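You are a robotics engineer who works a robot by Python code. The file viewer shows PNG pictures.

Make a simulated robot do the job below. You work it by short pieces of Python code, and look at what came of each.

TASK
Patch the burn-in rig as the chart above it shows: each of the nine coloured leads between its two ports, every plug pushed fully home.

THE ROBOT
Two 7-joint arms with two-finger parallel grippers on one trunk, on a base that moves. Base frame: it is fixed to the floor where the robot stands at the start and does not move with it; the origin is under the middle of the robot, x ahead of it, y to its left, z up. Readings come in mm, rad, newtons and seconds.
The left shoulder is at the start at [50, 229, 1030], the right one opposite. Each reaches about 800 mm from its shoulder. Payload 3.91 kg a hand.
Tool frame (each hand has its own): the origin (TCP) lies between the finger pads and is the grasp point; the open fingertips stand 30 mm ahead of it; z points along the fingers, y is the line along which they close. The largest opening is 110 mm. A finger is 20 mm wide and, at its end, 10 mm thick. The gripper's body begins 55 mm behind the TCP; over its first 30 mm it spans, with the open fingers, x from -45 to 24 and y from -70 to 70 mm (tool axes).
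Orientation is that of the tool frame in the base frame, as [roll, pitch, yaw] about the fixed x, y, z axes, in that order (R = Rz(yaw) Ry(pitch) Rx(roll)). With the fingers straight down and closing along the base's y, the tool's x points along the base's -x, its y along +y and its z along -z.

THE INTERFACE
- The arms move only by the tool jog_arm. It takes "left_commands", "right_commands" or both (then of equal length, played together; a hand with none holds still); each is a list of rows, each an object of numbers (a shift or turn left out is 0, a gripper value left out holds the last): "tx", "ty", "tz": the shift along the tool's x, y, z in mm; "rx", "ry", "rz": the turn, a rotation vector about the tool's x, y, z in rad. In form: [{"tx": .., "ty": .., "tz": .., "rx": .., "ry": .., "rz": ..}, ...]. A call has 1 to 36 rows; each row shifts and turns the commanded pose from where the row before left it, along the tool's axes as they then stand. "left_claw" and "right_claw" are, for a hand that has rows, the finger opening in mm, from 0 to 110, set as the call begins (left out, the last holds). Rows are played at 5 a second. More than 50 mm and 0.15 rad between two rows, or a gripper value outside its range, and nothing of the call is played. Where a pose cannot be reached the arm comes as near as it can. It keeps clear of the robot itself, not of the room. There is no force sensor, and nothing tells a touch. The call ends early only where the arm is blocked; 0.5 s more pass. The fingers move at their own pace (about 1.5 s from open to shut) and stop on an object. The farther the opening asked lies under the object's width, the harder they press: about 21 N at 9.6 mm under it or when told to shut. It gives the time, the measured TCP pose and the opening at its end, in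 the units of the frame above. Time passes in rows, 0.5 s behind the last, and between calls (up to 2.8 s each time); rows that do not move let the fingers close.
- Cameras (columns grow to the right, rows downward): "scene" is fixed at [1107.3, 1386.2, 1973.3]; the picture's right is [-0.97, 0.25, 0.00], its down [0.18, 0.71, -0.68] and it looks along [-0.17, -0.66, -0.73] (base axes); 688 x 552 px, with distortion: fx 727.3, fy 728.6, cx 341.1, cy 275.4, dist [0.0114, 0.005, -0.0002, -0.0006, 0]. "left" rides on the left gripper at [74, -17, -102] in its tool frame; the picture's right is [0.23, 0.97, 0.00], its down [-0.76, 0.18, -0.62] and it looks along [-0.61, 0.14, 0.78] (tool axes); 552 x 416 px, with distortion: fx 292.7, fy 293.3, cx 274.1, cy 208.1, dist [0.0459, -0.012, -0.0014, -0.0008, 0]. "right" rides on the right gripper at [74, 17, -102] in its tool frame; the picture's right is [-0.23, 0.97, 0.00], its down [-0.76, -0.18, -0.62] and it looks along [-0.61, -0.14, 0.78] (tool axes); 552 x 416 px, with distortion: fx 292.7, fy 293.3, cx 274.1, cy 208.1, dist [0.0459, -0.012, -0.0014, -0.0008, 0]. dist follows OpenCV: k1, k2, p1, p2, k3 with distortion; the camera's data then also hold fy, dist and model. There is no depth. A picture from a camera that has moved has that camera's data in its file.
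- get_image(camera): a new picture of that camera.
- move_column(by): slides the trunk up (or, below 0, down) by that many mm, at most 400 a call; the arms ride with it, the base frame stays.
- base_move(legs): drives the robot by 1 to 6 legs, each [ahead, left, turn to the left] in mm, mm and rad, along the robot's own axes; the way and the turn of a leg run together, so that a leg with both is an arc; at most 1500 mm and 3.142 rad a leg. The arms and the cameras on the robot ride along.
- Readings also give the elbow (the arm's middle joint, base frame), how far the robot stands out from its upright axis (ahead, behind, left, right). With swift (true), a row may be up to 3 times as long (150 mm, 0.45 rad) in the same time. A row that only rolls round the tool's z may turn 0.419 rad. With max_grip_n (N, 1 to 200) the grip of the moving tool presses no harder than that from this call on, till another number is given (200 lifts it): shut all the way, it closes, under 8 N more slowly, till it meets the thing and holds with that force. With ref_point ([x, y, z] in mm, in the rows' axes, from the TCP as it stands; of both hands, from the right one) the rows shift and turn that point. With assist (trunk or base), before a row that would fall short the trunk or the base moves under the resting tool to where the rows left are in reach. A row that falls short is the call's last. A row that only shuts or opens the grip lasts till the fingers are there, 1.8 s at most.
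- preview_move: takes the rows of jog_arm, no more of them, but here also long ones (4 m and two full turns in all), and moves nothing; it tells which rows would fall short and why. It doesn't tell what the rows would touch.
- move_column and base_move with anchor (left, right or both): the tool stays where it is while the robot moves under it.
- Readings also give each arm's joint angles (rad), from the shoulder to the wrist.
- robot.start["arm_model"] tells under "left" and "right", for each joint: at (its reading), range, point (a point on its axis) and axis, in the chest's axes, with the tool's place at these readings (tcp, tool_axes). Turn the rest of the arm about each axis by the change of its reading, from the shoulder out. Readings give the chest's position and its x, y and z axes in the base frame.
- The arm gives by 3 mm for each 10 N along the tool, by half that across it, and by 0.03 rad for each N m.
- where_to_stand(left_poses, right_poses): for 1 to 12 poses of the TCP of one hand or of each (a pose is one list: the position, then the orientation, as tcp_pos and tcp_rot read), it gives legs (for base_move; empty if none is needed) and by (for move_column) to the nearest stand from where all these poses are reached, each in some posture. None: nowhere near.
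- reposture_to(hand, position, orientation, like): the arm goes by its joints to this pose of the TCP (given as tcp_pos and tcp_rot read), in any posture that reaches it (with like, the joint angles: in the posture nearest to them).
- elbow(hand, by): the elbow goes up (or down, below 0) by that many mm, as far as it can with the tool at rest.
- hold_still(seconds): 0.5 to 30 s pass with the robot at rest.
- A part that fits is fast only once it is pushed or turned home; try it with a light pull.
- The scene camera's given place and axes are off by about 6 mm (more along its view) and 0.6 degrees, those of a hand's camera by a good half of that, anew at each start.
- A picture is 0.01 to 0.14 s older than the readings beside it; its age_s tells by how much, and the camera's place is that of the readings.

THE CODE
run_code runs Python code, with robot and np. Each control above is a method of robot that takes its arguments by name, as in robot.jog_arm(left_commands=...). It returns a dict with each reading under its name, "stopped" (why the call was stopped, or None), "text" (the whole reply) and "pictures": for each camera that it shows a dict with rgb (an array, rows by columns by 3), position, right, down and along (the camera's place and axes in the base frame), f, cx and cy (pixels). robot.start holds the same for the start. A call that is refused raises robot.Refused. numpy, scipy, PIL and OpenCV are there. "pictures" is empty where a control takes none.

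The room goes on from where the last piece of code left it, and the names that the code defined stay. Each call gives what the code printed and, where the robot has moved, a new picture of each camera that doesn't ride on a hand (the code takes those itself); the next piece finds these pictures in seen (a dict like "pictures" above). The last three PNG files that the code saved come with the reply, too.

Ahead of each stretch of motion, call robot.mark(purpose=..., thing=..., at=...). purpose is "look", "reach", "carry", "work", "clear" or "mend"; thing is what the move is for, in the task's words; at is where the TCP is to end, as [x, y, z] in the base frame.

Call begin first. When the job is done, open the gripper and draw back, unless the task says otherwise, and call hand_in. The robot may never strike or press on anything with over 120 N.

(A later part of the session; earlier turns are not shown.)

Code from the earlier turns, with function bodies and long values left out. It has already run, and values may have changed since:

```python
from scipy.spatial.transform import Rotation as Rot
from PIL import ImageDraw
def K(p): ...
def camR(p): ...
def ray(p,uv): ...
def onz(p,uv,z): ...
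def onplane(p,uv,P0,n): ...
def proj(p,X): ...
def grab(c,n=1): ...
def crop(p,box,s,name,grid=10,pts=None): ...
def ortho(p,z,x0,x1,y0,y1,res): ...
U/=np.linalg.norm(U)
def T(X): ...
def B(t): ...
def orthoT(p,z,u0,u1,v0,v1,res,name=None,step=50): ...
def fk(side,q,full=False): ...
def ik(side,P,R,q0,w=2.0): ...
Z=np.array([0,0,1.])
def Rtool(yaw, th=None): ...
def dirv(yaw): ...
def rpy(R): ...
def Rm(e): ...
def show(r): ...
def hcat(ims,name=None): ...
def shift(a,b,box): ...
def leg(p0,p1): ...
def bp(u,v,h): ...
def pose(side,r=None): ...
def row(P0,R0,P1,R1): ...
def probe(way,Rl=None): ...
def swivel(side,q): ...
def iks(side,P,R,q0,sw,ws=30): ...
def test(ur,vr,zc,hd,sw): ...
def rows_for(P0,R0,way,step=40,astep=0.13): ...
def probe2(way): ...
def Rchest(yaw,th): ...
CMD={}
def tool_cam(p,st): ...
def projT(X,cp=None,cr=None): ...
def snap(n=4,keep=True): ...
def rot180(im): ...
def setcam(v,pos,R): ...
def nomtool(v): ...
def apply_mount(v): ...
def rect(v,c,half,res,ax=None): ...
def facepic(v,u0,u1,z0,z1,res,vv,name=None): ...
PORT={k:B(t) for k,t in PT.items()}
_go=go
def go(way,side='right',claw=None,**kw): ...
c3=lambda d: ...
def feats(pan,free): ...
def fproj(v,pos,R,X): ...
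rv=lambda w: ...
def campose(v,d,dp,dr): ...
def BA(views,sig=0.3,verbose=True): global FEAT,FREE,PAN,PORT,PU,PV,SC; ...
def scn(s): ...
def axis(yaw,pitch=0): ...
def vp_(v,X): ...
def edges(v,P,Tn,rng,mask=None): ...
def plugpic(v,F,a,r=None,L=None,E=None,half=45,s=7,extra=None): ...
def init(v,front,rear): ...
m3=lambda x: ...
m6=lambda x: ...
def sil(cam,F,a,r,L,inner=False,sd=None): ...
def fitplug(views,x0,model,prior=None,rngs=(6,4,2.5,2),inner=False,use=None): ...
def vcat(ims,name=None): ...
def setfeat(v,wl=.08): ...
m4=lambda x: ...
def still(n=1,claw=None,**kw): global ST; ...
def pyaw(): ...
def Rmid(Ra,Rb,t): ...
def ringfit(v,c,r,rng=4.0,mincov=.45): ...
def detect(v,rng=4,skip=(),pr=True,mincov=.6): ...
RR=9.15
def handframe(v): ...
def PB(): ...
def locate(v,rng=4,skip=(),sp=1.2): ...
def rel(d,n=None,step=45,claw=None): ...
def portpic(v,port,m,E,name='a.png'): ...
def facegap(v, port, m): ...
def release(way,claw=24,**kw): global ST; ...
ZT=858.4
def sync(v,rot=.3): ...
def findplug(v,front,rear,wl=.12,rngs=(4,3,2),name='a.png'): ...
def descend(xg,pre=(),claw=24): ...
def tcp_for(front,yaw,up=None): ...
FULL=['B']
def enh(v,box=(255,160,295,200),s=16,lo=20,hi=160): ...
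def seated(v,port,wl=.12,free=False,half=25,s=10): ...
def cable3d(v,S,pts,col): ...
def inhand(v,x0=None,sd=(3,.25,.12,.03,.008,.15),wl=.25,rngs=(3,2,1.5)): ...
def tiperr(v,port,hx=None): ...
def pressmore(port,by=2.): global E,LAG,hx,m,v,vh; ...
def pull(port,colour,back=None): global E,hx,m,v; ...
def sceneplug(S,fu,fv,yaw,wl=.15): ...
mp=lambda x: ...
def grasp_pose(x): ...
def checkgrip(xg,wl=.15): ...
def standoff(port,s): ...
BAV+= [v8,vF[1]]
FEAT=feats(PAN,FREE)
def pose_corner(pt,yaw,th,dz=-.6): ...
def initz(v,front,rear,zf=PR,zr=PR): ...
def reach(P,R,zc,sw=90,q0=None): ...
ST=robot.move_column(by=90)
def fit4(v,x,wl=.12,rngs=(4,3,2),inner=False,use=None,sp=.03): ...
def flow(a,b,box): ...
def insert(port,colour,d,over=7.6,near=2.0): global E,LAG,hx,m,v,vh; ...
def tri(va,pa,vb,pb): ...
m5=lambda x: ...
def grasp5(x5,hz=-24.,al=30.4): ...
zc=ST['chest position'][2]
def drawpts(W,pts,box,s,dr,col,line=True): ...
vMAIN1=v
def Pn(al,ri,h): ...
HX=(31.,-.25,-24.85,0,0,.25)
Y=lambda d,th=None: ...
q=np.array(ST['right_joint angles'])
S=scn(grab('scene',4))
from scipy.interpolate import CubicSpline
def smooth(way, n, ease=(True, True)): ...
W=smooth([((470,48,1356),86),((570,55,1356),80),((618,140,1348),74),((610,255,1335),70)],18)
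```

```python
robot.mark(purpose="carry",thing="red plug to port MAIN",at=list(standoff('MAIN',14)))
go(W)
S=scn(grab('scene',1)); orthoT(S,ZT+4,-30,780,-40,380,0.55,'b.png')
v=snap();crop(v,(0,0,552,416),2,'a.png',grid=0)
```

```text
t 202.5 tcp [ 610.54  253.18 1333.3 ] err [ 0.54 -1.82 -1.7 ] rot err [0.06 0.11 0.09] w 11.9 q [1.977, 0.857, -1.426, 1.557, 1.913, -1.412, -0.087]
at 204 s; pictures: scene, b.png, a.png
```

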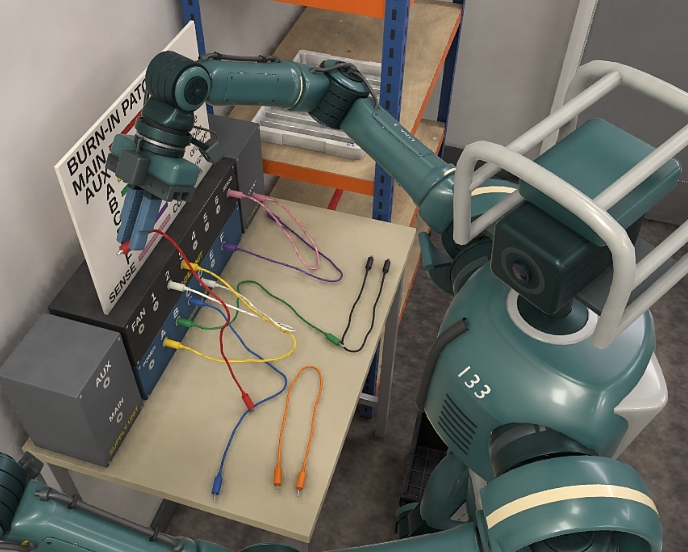

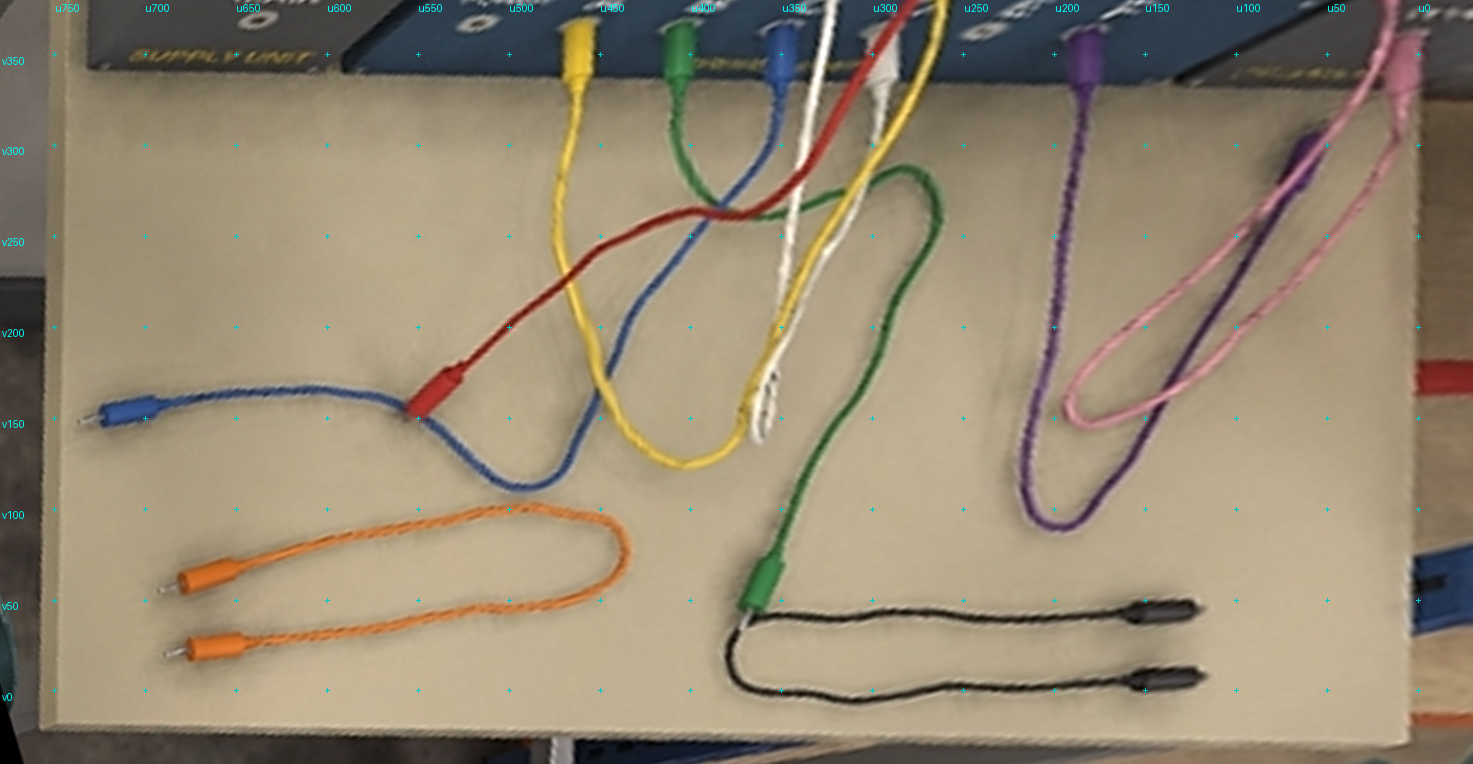

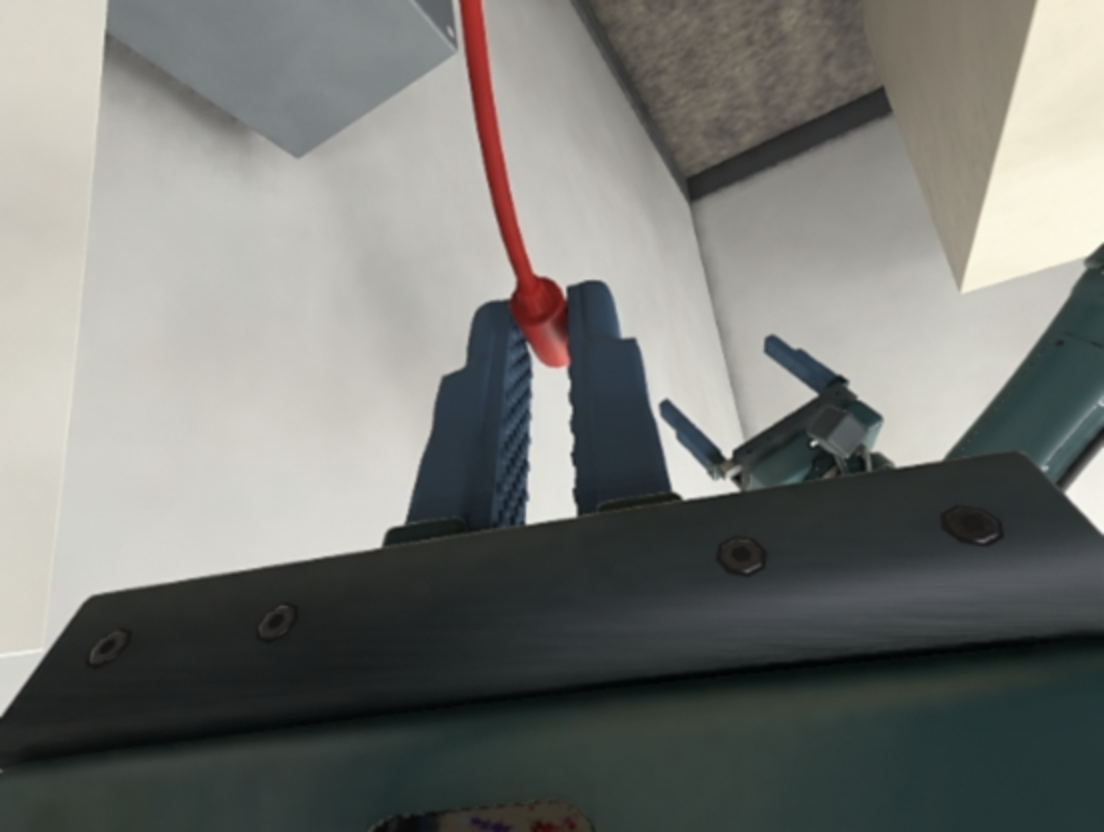

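```python
robot.mark(purpose="carry",thing="red plug to port MAIN",at=list(standoff('MAIN',14)))
go(smooth([((612,240,1368),70),((612,255,1378),70),((612,272,1372),70)],7))
S=scn(grab('scene',1)); orthoT(S,ZT+4,-30,780,-40,380,0.55,'b.png')
```

```text
len 72 max step 14.5
t 205.5 tcp [ 614.55  268.41 1369.7 ] err [ 2.55 -3.59 -2.3 ] rot err [0.14 0.17 0.16] w 11.9 q [2.033, 0.771, -1.421, 1.382, 1.943, -1.485, -0.15]
at 206 s; pictures: scene, b.png
```

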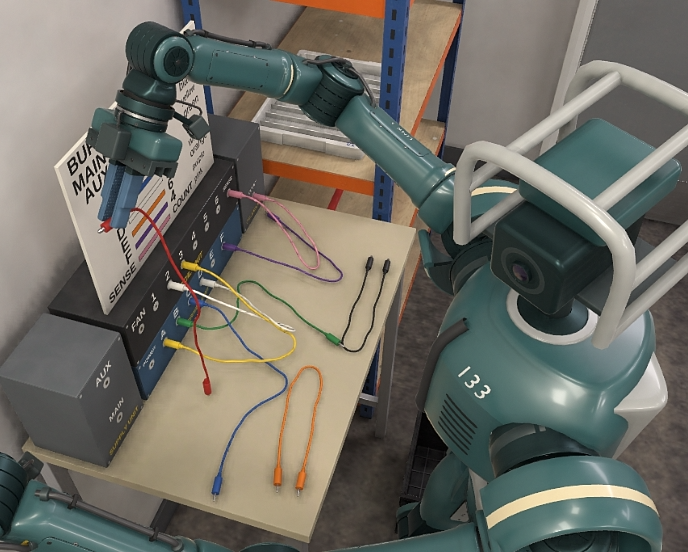

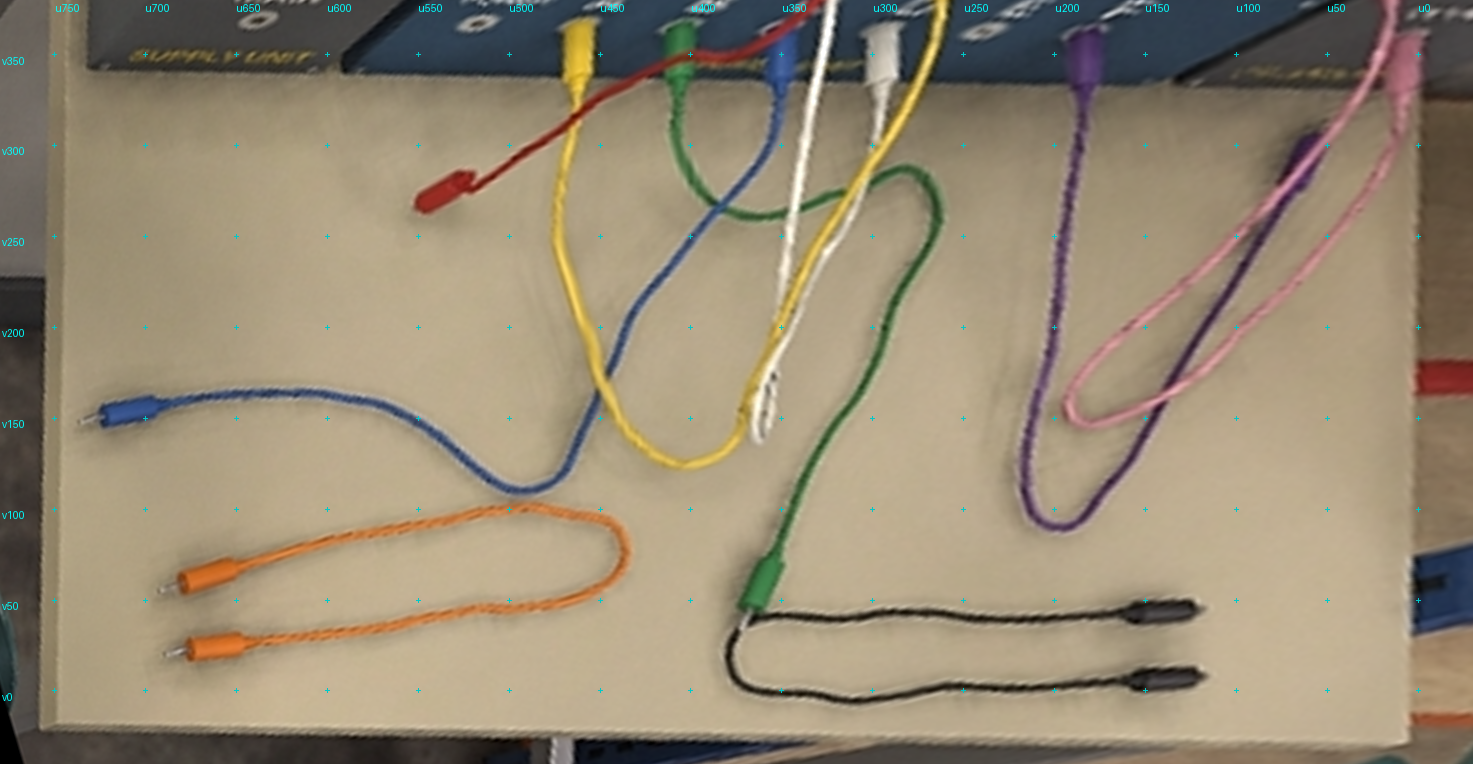

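```python
PIN=10.
go(smooth([((622,252,1340),68),((645,210,1290),62),((682,165,1205),48),((705,160,1110),28),((712,205,1010),8),((708,240,962),1.5)],19))
v=locate(snap(),skip=FULL);sync(v)
S=scn(grab('scene',2)); orthoT(S,ZT+4,-30,780,-40,380,0.55,'b.png')
im=crop(v,(0,0,552,416),2,None,grid=0);dr=ImageDraw.Draw(im)
for k,X in FEAT.items():
    a,b=(vp_(v,X)[0]+.5)*2
    if (X-v['position'])@v['along']>0 and 0<a<1104 and 0<b<832: dr.ellipse([a-2,b-2,a+2,b+2],fill=(255,0,0));dr.text((a+5,b+5),k,fill=(0,255,255))
im.save('a.png'); print(len(BAV))
```

```text
len 479 max step 31.9
t 212.9 tcp [708.1  237.64 960.8 ] err [ 0.1  -2.36 -1.2 ] rot err [-0.25 -0.2   0.11] w 11.9 q [1.491, 0.361, -1.943, 1.639, 0.817, -1.286, 1.848]
marks ['POWER', 'supBL', 'supBR', 'coilBL', 'drvTL', 'drvBL'] rms 0.14 d [-0.24  0.92 -0.73] [-0.01  0.1   0.04]
sync [ 0.92 -1.52 -1.87] [-0.32 -0.19 -0.06]
9
at 213 s; pictures: scene, b.png, a.png
```

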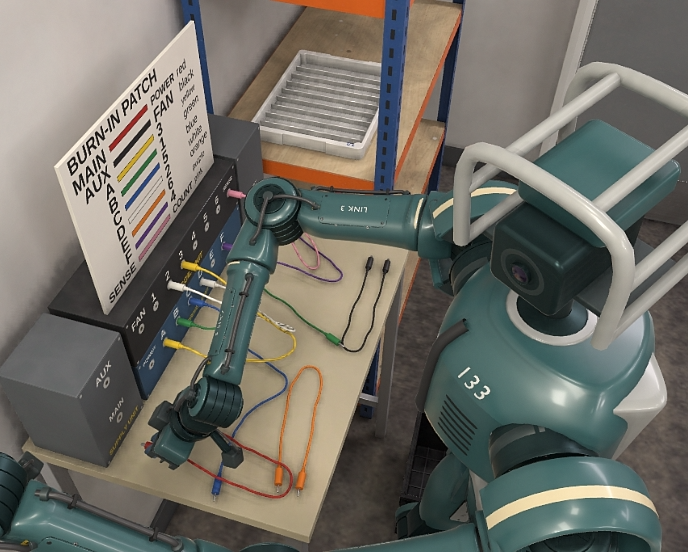

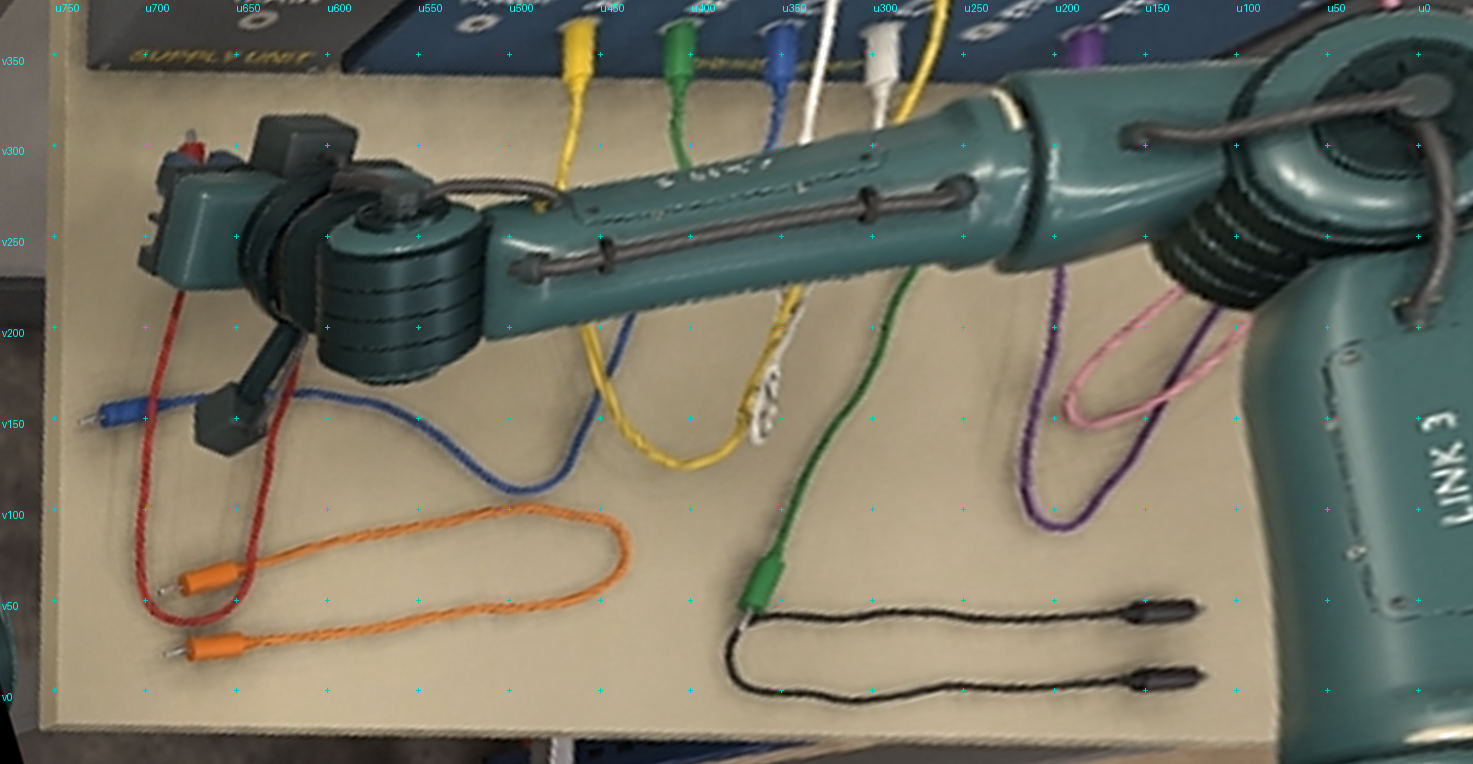

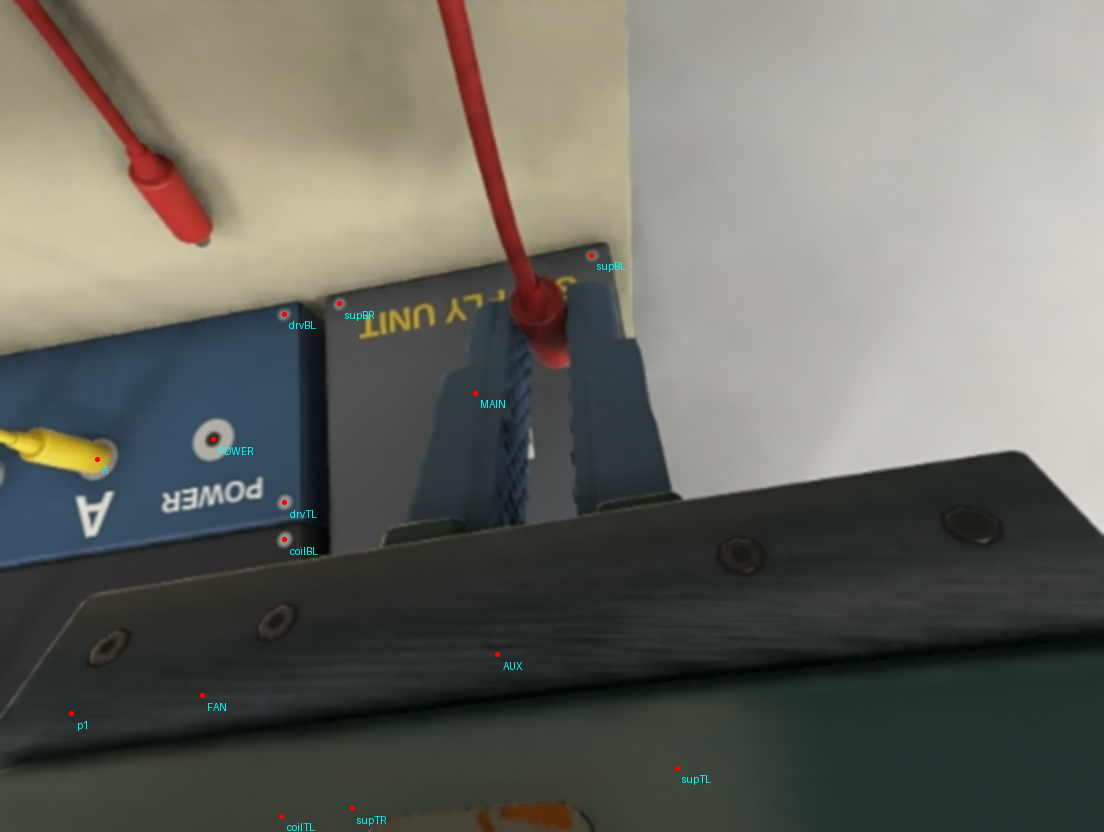

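```python
old={k:T(FEAT[k]) for k in ('MAIN','AUX','POWER','supBL','supBR')}
BAV+=[vMAIN1,v];BA(BAV,sig=.15,verbose=False)
for k in old: print(k,T(FEAT[k]),T(FEAT[k])-old[k])
sync(v)
x1,E1=fit4(v,initz(v,(97,113),(76,86)),wl=.15)
Ri=Rtool(pyaw());Pi=standoff('MAIN',12)
go([(Pi-24*PV+6*PU+4*Z,Ri,28),(Pi,Ri,13)])
v=locate(snap(),rng=5,skip=FULL+['MAIN']);d,hx,E,m=tiperr(v,'MAIN');portpic(v,'MAIN',m,E)
o=ringfit(v,PORT['MAIN'],RR,2.5,.2);print(o,None if o is None else o[0]-vp_(v,PORT['MAIN'])[0])
```

```text
mount [-0.56  0.37  1.34] +- [0.35 0.35 0.53] [-0.29 -0.08  0.08] scene [0.82 1.87 1.93] [ 0.06  0.79 -0.54]
panel [551.54 338.05 919.     0.84  52.95  99.97] +- [0.4  0.5  0.43 0.42 0.06 0.15]
rms [0.27, 1.38, 0.09, 0.06, 0.08, 0.05, 0.05, 0.04, 0.02, 0.04, 0.05, 0.02, 0.04]
MAIN [666.28 341.97 918.79] [-0.18 -0.05  0.56]
AUX [ 665.42  341.96 1018.71] [ 0.02 -0.05  0.25]
POWER [551.54 340.28 919.  ] [ 0.08 -0.05  0.12]
supBL [723.38 342.81 865.92] [ 0.65 -0.04 -0.06]
supBR [609.56 341.14 865.96] [ 0.11 -0.05  0.09]
sync [ 0.32 -0.61  0.28] [-0.23 -0.12 -0.01]
plug [590.42 277.68] [-17.49   0.23] 0.1
t 214.1 tcp [667.07 288.29 945.1 ] err [ 0.01 -0.69  1.46] rot err [0.15 0.3  0.35] w 11.9 q [1.478, 0.452, -1.965, 1.534, 0.831, -1.157, 1.749]
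marks ['POWER', 'supBL', 'supBR', 'drvTL', 'drvBL'] rms 0.05 d [-0.41  0.57  0.08] [-0.02  0.03 -0.02]
in hand [ 30.46  -0.17 -24.86] [-0.04  0.49] 0.23 0.1 | tip-port [  0.97 -11.73  -0.05] axis deg [ 0.79 -0.28]
(array([282.98, 185.87]), np.float64(9.135182824439713), np.float64(0.3333333333333333)) [ 0.22 -0.04]
at 214 s; pictures: scene, a.png
```

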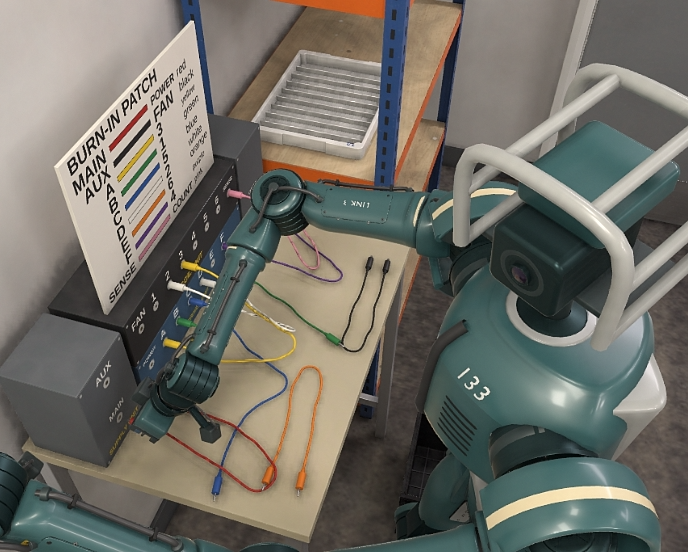

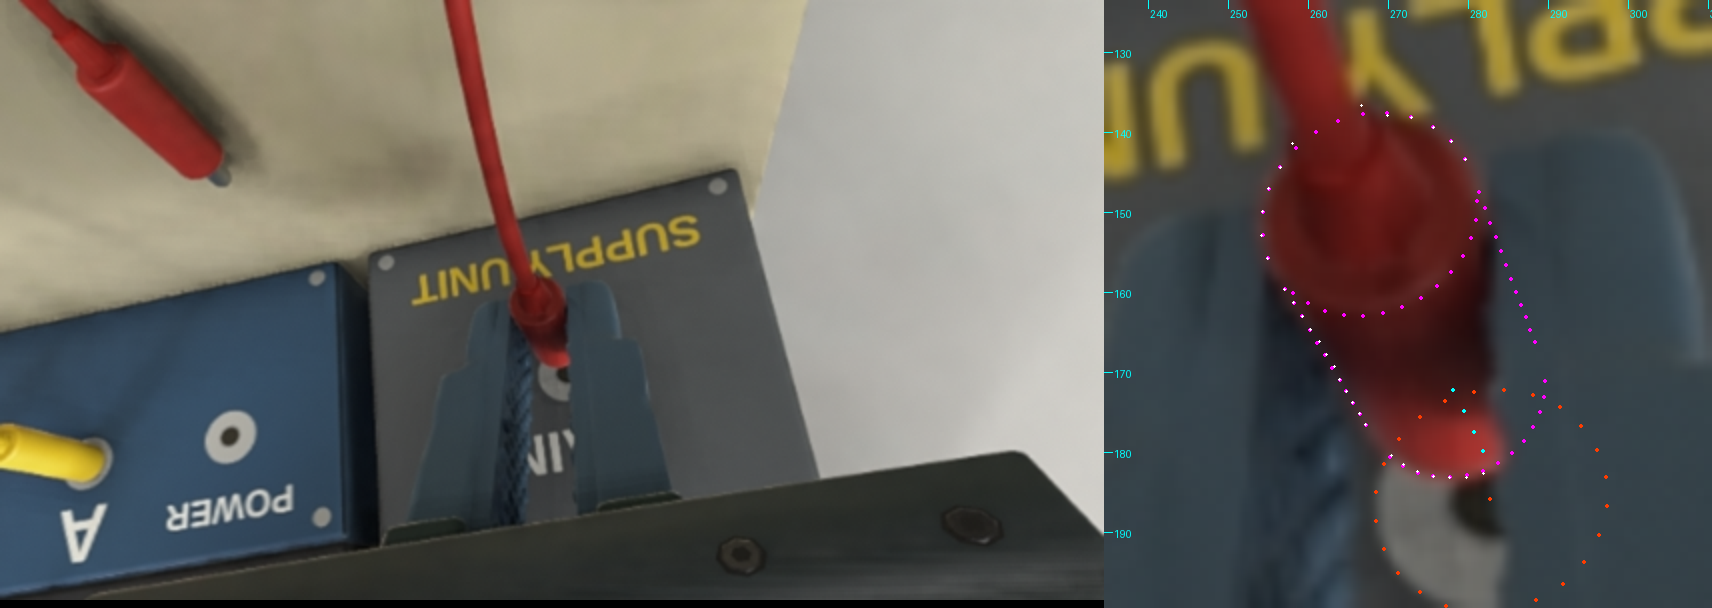

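```python
x1,E1=fit4(v,initz(v,(101,80),(52,34)),wl=.15)
F,a=mp(x1)[:2]
plugpic(v,F,a,E=E1[0],half=50,s=9,extra=np.array([F+a*k for k in (9,10,11)])).save('a.png')
```

```text
plug [588.01 282.31] [-0.18  1.93] 0.11
at 214 s; pictures: a.png
```

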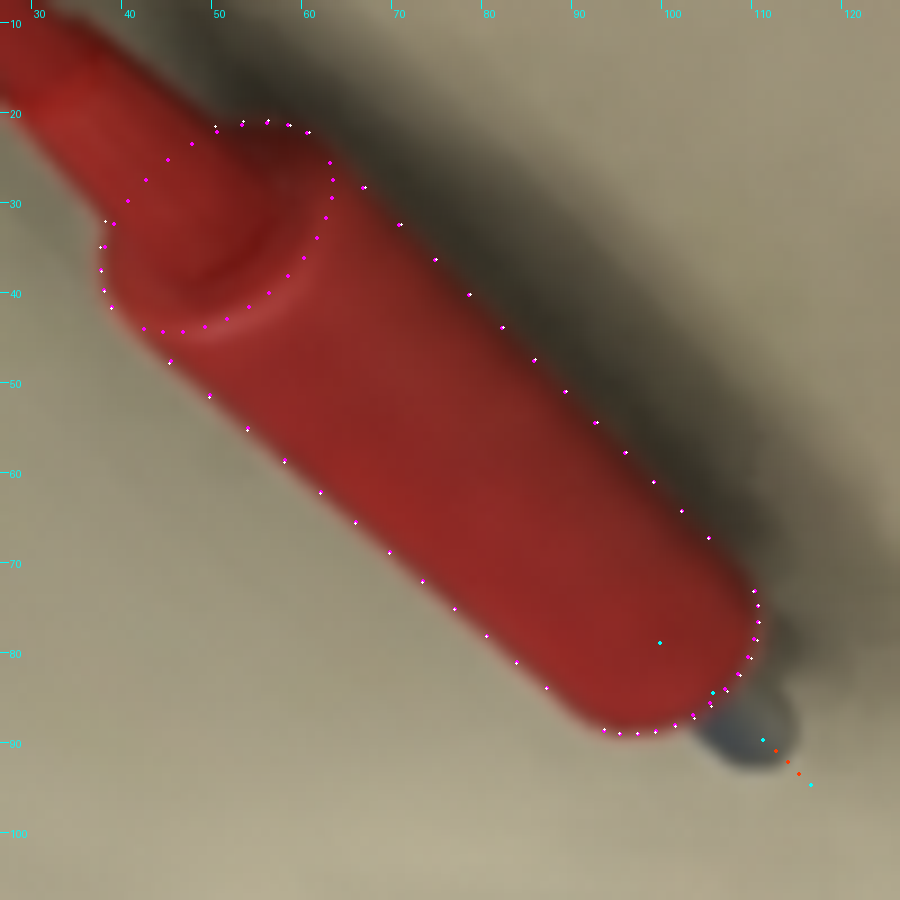

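```python
WL=.25;d,hx,E,m=tiperr(v,'MAIN')
ok=insert('MAIN','red',d);print(ok)
if ok: print(pull('MAIN','red'),FULL)
S=scn(grab('scene',4)); orthoT(S,ZT+4,-30,780,-40,380,0.55,'b.png')
```

```text
in hand [ 30.46  -0.17 -24.86] [-0.04  0.49] 0.23 0.1 | tip-port [  0.97 -11.73  -0.05] axis deg [ 0.79 -0.28]
t 214.7 tcp [665.86 299.57 943.3 ] err [ 0.02  0.88 -0.09] rot err [0.15 0.3  0.35] w 11.9 q [1.477, 0.452, -1.96, 1.501, 0.84, -1.14, 1.721]
marks ['POWER', 'supBL', 'supBR', 'drvTL', 'drvBL'] rms 0.05 d [-0.94 -0.91 -1.08] [-0.02  0.03 -0.09]
in hand [ 30.34  -0.19 -24.85] [0.01 0.21] 0.22 0.09 | tip-port [-0.66 -2.36  0.01] axis deg [ 0.52 -0.27]
t 215.5 tcp [665.31 304.82 942.9 ] err [-0.97 -2.24 -0.18] rot err [0.18 0.42 0.03] w 11.9 q [1.471, 0.442, -1.955, 1.466, 0.853, -1.129, 1.698]
marks ['POWER', 'supBL', 'supBR', 'drvTL', 'drvBL'] rms 0.04 d [0.06 0.67 0.22] [-0.05  0.02  0.05]
in hand [ 30.34  -0.17 -24.85] [0.11 0.55] 0.24 0.09 | tip-port [ 0.3   3.59 -0.25] axis deg [ 0.6  -0.28]
t 216.5 tcp [664.99 311.22 944.7 ] err [-1.11 -7.44  1.62] rot err [0.36 0.71 0.43] w 11.9 q [1.468, 0.436, -1.946, 1.429, 0.871, -1.11, 1.662]
marks ['POWER', 'supBL', 'supBR', 'drvTL', 'drvBL'] rms 0.04 d [ 1.51  0.3  -0.06] [-0.03  0.02  0.07]
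in hand [ 30.2   -0.17 -24.85] [0.79 0.05] 0.25 0.09 | tip-port [ 0.25 10.52 -0.19] axis deg [0.27 0.04]
gap -0.09 side 0.25 range bias -0.47
lag 7.1
True
in hand [ 30.21  -0.17 -24.85] [0.78 0.05] 0.25 0.09 | tip-port [ 0.25 10.52 -0.19] axis deg [0.27 0.04]
t 216.9 tcp [664.84 310.96 944.4 ] err [-1.4   1.18  1.32] rot err [0.08 0.08 0.27] w 11.9 q [1.468, 0.445, -1.946, 1.45, 0.846, -1.119, 1.682]
marks ['POWER', 'supBL', 'supBR', 'drvTL', 'drvBL'] rms 0.04 d [-0.02  0.15 -0.35] [-0.02  0.04 -0.01]
in hand [ 30.22  -0.15 -24.85] [0.83 0.06] 0.26 0.09 | tip-port [ 0.25 10.53 -0.11] axis deg [0.34 0.71]
plug moved 0.01 cmd-actual [-0.66 -2.56 -0.14]
True ['B', 'COUNT', 'F', 'SENSE', 'D', 'A', 'C', 'p3', 'p2', 'MAIN']
at 217 s; pictures: scene, a.png, b.png
```

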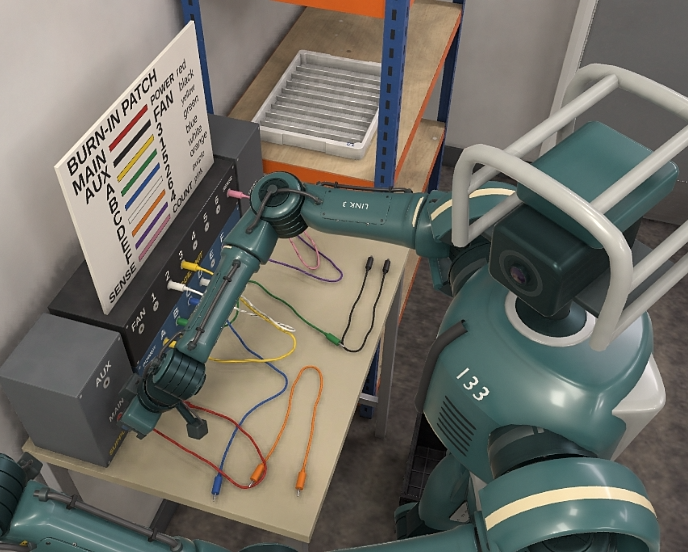

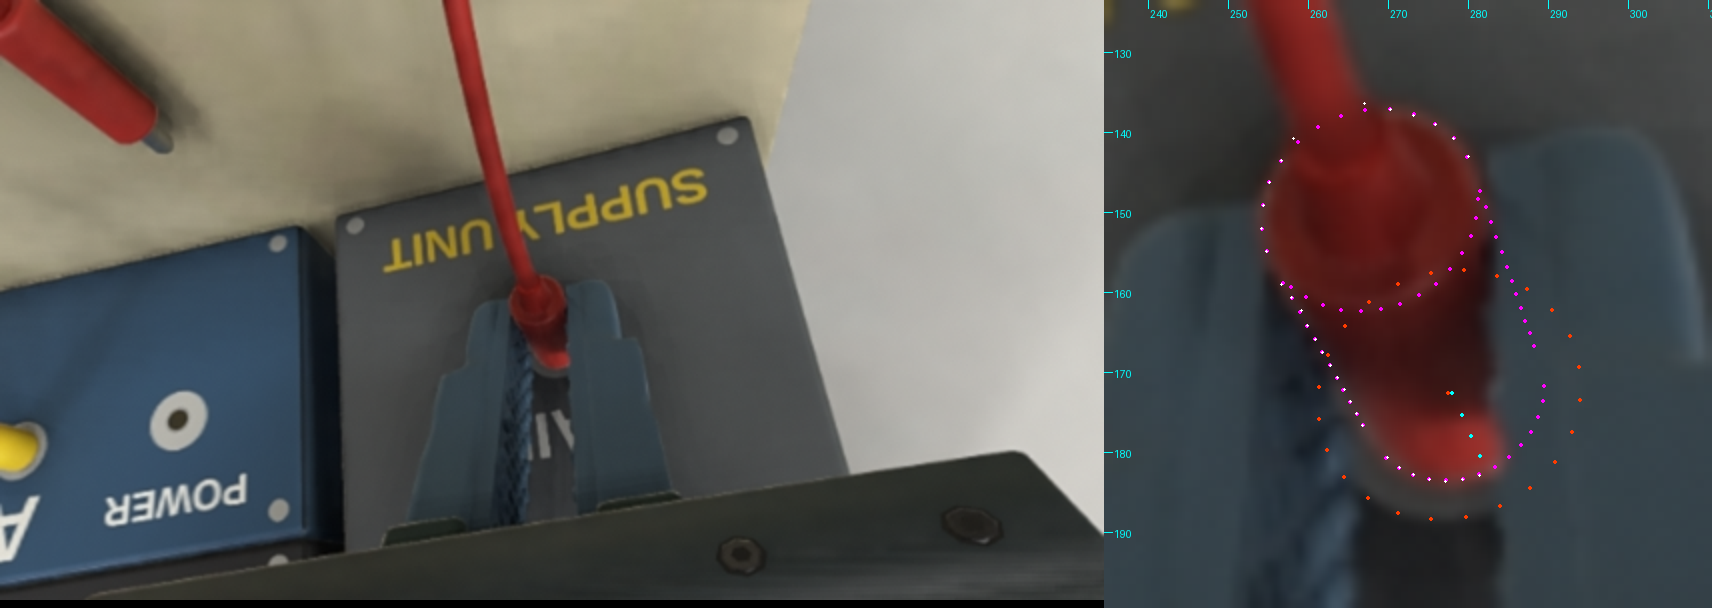

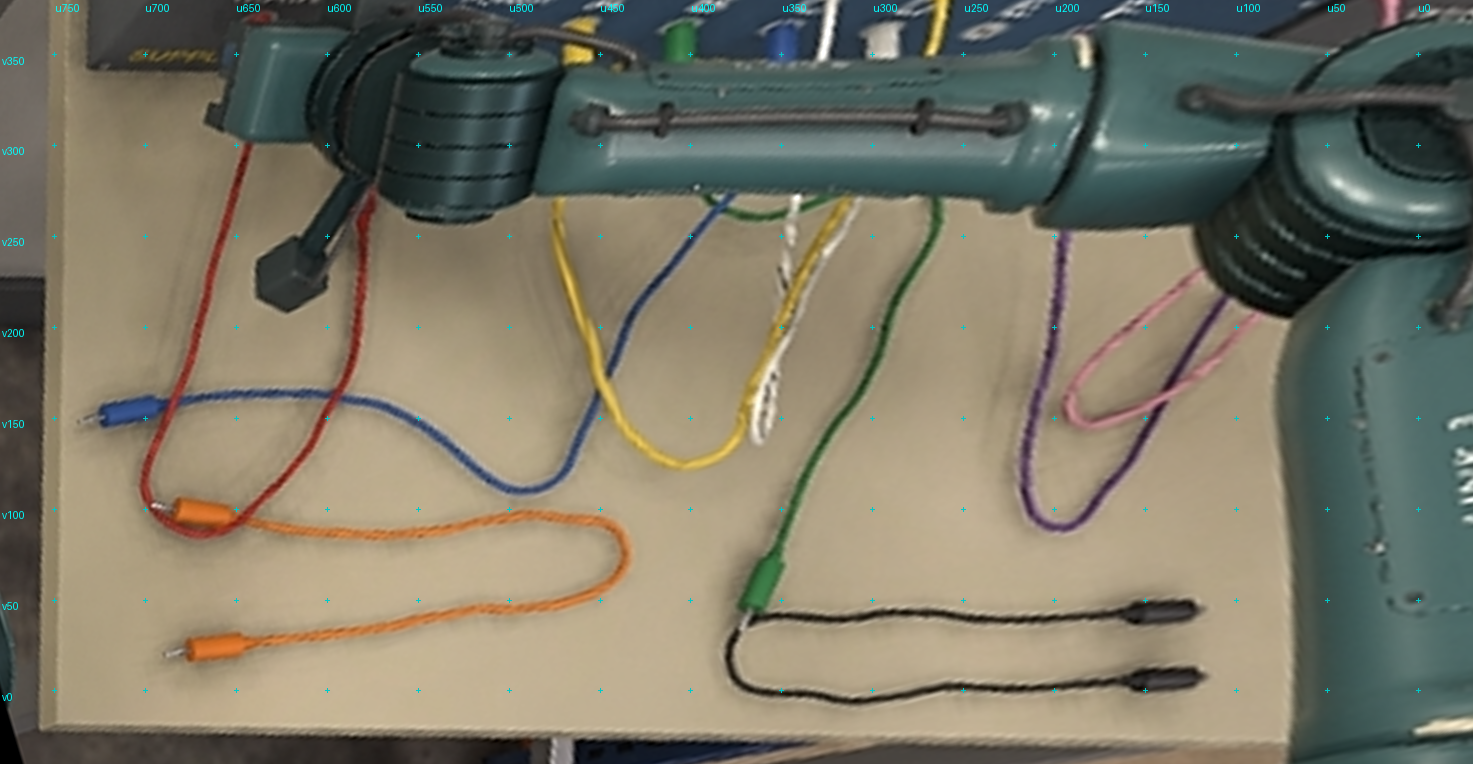

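```python
x=np.array(initz(v,(66,61),(12,18)));print(x[:2],np.degrees(x[2]))
x,E=fit4(v,x,wl=.15);x[3]=0.
Pg,Rg,hz=grasp_pose(x);P,R=CMD['right'];Ph=Pg-32*Rg[:,2]
robot.mark(purpose="reach",thing="red plug",at=list(Pg))
release([(P-36*R[:,2]+2*PV,R,18),(B([615,255,968]),Rmid(R,Rg,.7)),(Ph+22*Z,Rg,30),(Ph,Rg,22)])
v=locate(snap(),skip=FULL);sync(v)
x,E=fit4(v,x,wl=.15)
hcat([crop(v,(0,0,552,416),2,None,grid=0),plugpic(v,*mp(x),E=E[0],half=43,s=7)],'a.png')
```

```text
[581.33 291.15] 2.8395459039915574
plug [581.92 290.55] [ 0.58 -2.25] 0.04
t 219.1 tcp [581.09 239.62 915.6 ] err [-0.34 -1.98  0.53] w 23.5 q [1.422, 0.716, -2.035, 1.843, 0.613, -1.159, 1.868]
marks ['POWER', 'supBL', 'drvBL'] rms 0.04 d [ 0.48  0.24 -0.11] [-0.03  0.01  0.01]
sync [ 0.2  -0.33  0.18] [ 0.34  0.04 -0.16]
plug [582.72 291.48] [2.82 0.25] 0.06
at 219 s; pictures: scene, a.png
```

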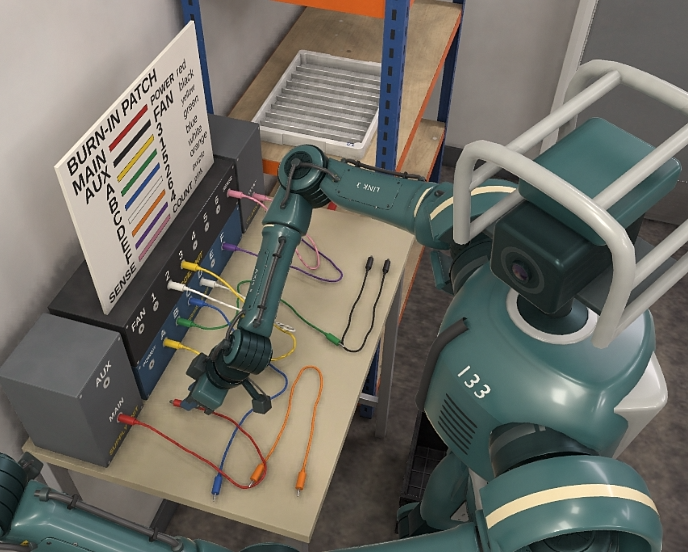

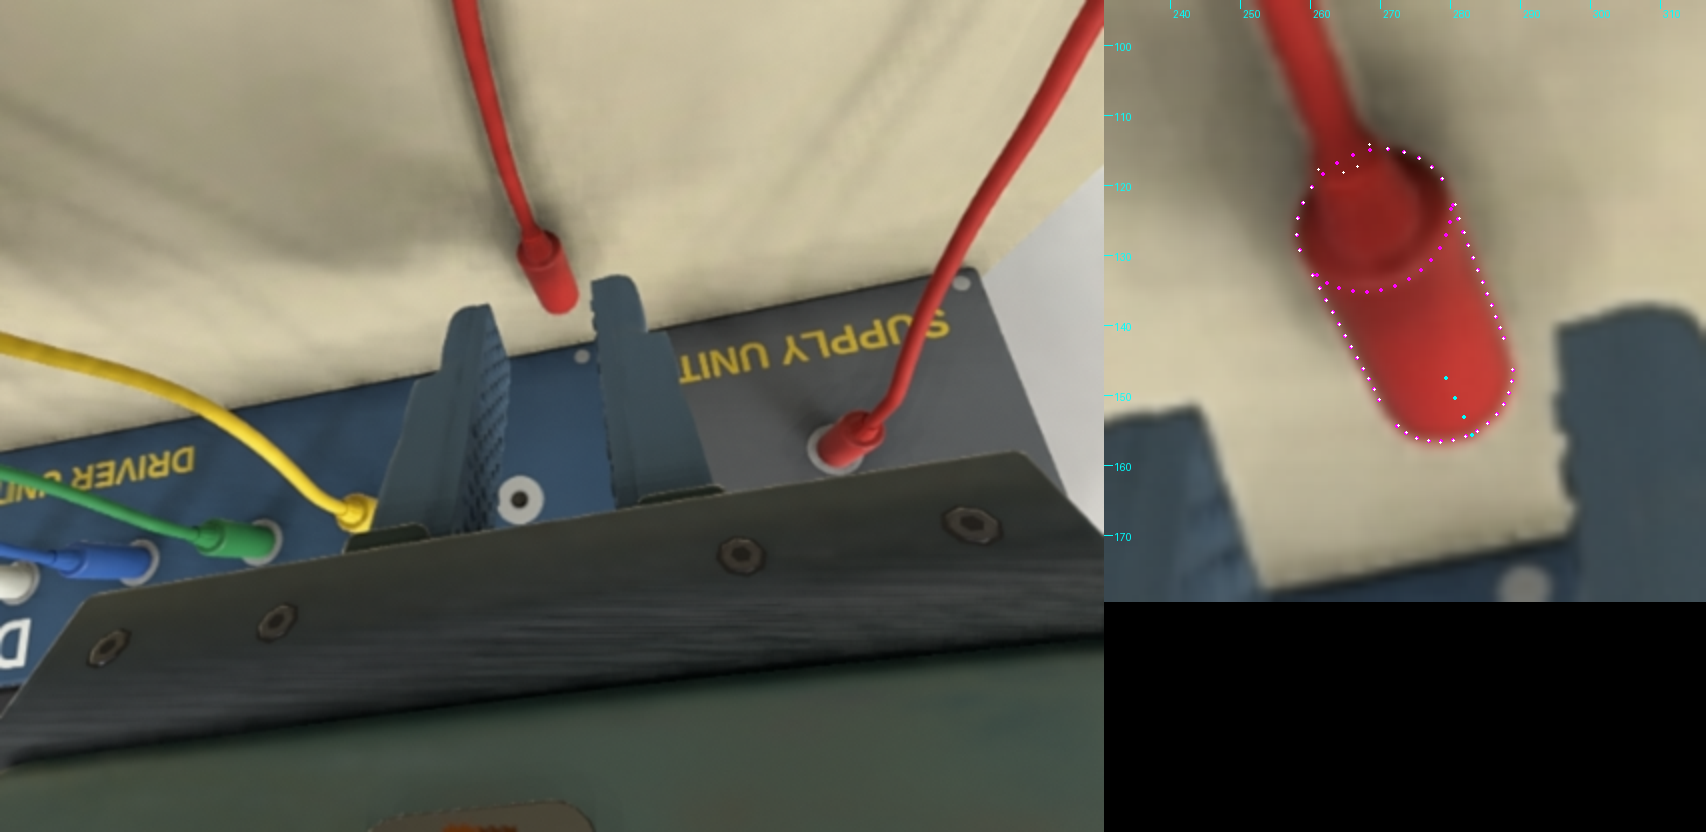

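```python
def take(x,colour,wl=.15,back=11):
    global v,HX,hx,E,m
    Pg,Rg,hz=grasp_pose(x)
    robot.mark(purpose="reach",thing=colour+" plug",at=list(Pg))
    if go([(Pg-back*Rg[:,2],Rg,20),(Pg,Rg,11)]) is None: return False
    v,x,im=checkgrip(x,wl);im.save('c.png')
    HX=(30.3,0,hz-.15,0,0,.25);xx,e,E,m=inhand(v,None,sd=(3,3,.12,.03,.03,.3),wl=wl);print('before closing',xx[:3],np.degrees(xx[3:5]),round(e,2))
    if abs(xx[1])>3.5 or not 27<xx[0]<34 or abs(xx[4])>.12: return False
    P,R=CMD['right'];H=handframe(v)
    if abs(xx[0]-30.5)>1.3 or abs(xx[1])>1.8:
        go([(P+(xx[0]-30.3)*H[:,0]+xx[1]*H[:,1],R)],claw=0)
    else: still(1,claw=0)
    if not 10.5<ST['right_width']<13.5: return False
    HX=(30.3,-.25,hz-.15,0,0,.25);v=locate(snap(),skip=FULL);hx,e,E,m=inhand(v,None,wl=wl);print('held',hx[:3],np.degrees(hx[3:5]),round(e,2))
    HX=(hx[0],-.25,hx[2],0,0,.25);return True
x[3]=0.
if take(x,'red'):
    Ri=Rtool(pyaw());Pi=standoff('POWER',10);P,R=CMD['right']
    robot.mark(purpose="carry",thing="red plug to port POWER",at=list(Pi))
    go([(P+22*Z-4*U,R,22),(Pi-22*PV+2*Z,Ri,28),(Pi,Ri,12)])
    v=locate(snap(),rng=5,skip=FULL+['POWER']);d,hx,E,m=tiperr(v,'POWER');portpic(v,'POWER',m,E)
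```

```text
t 220.2 tcp [580.58 261.47 889.2 ] err [-0.63  0.56  0.34] rot err [0.11 0.26 0.  ] w 23.5 q [1.401, 0.686, -2.068, 1.726, 0.6, -1.042, 1.822]
marks ['supBL', 'drvBL'] rms 0.04 d [-0.62  0.95  0.08] [-0.1   0.05 -0.01]
plug [582.94 291.28] [3.06 0.99] 0.06
in hand [ 29.16  -0.17 -24.84] yaw,pitch [0.18 1.24] tcp z 890.0 cmd 888.9
before closing [ 29.23  -0.14 -25.16] [0.46 0.27] 0.07
t 220.9 w 11.5 None
marks ['supBL', 'supBR'] rms 0.04 d [-0.74  0.83  0.01] [-0.07  0.04 -0.02]
held [ 29.14  -0.22 -25.16] [0.21 0.08] 0.12
t 223.3 tcp [552.17 292.49 942.3 ] err [-0.1   1.33 -1.86] rot err [0.25 0.17 0.16] w 11.5 q [1.52, 0.787, -2.042, 1.758, 0.733, -1.059, 1.714]
marks ['supBR', 'drvTL', 'drvBL'] rms 0.03 d [-0.16 -0.19  0.54] [-0.06  0.04  0.  ]
in hand [ 29.13  -0.24 -25.16] [0.42 0.1 ] 0.26 0.05 | tip-port [-0.03 -8.71 -0.93] axis deg [0.2  0.22]
at 223 s; pictures: scene, c.png, a.png
```

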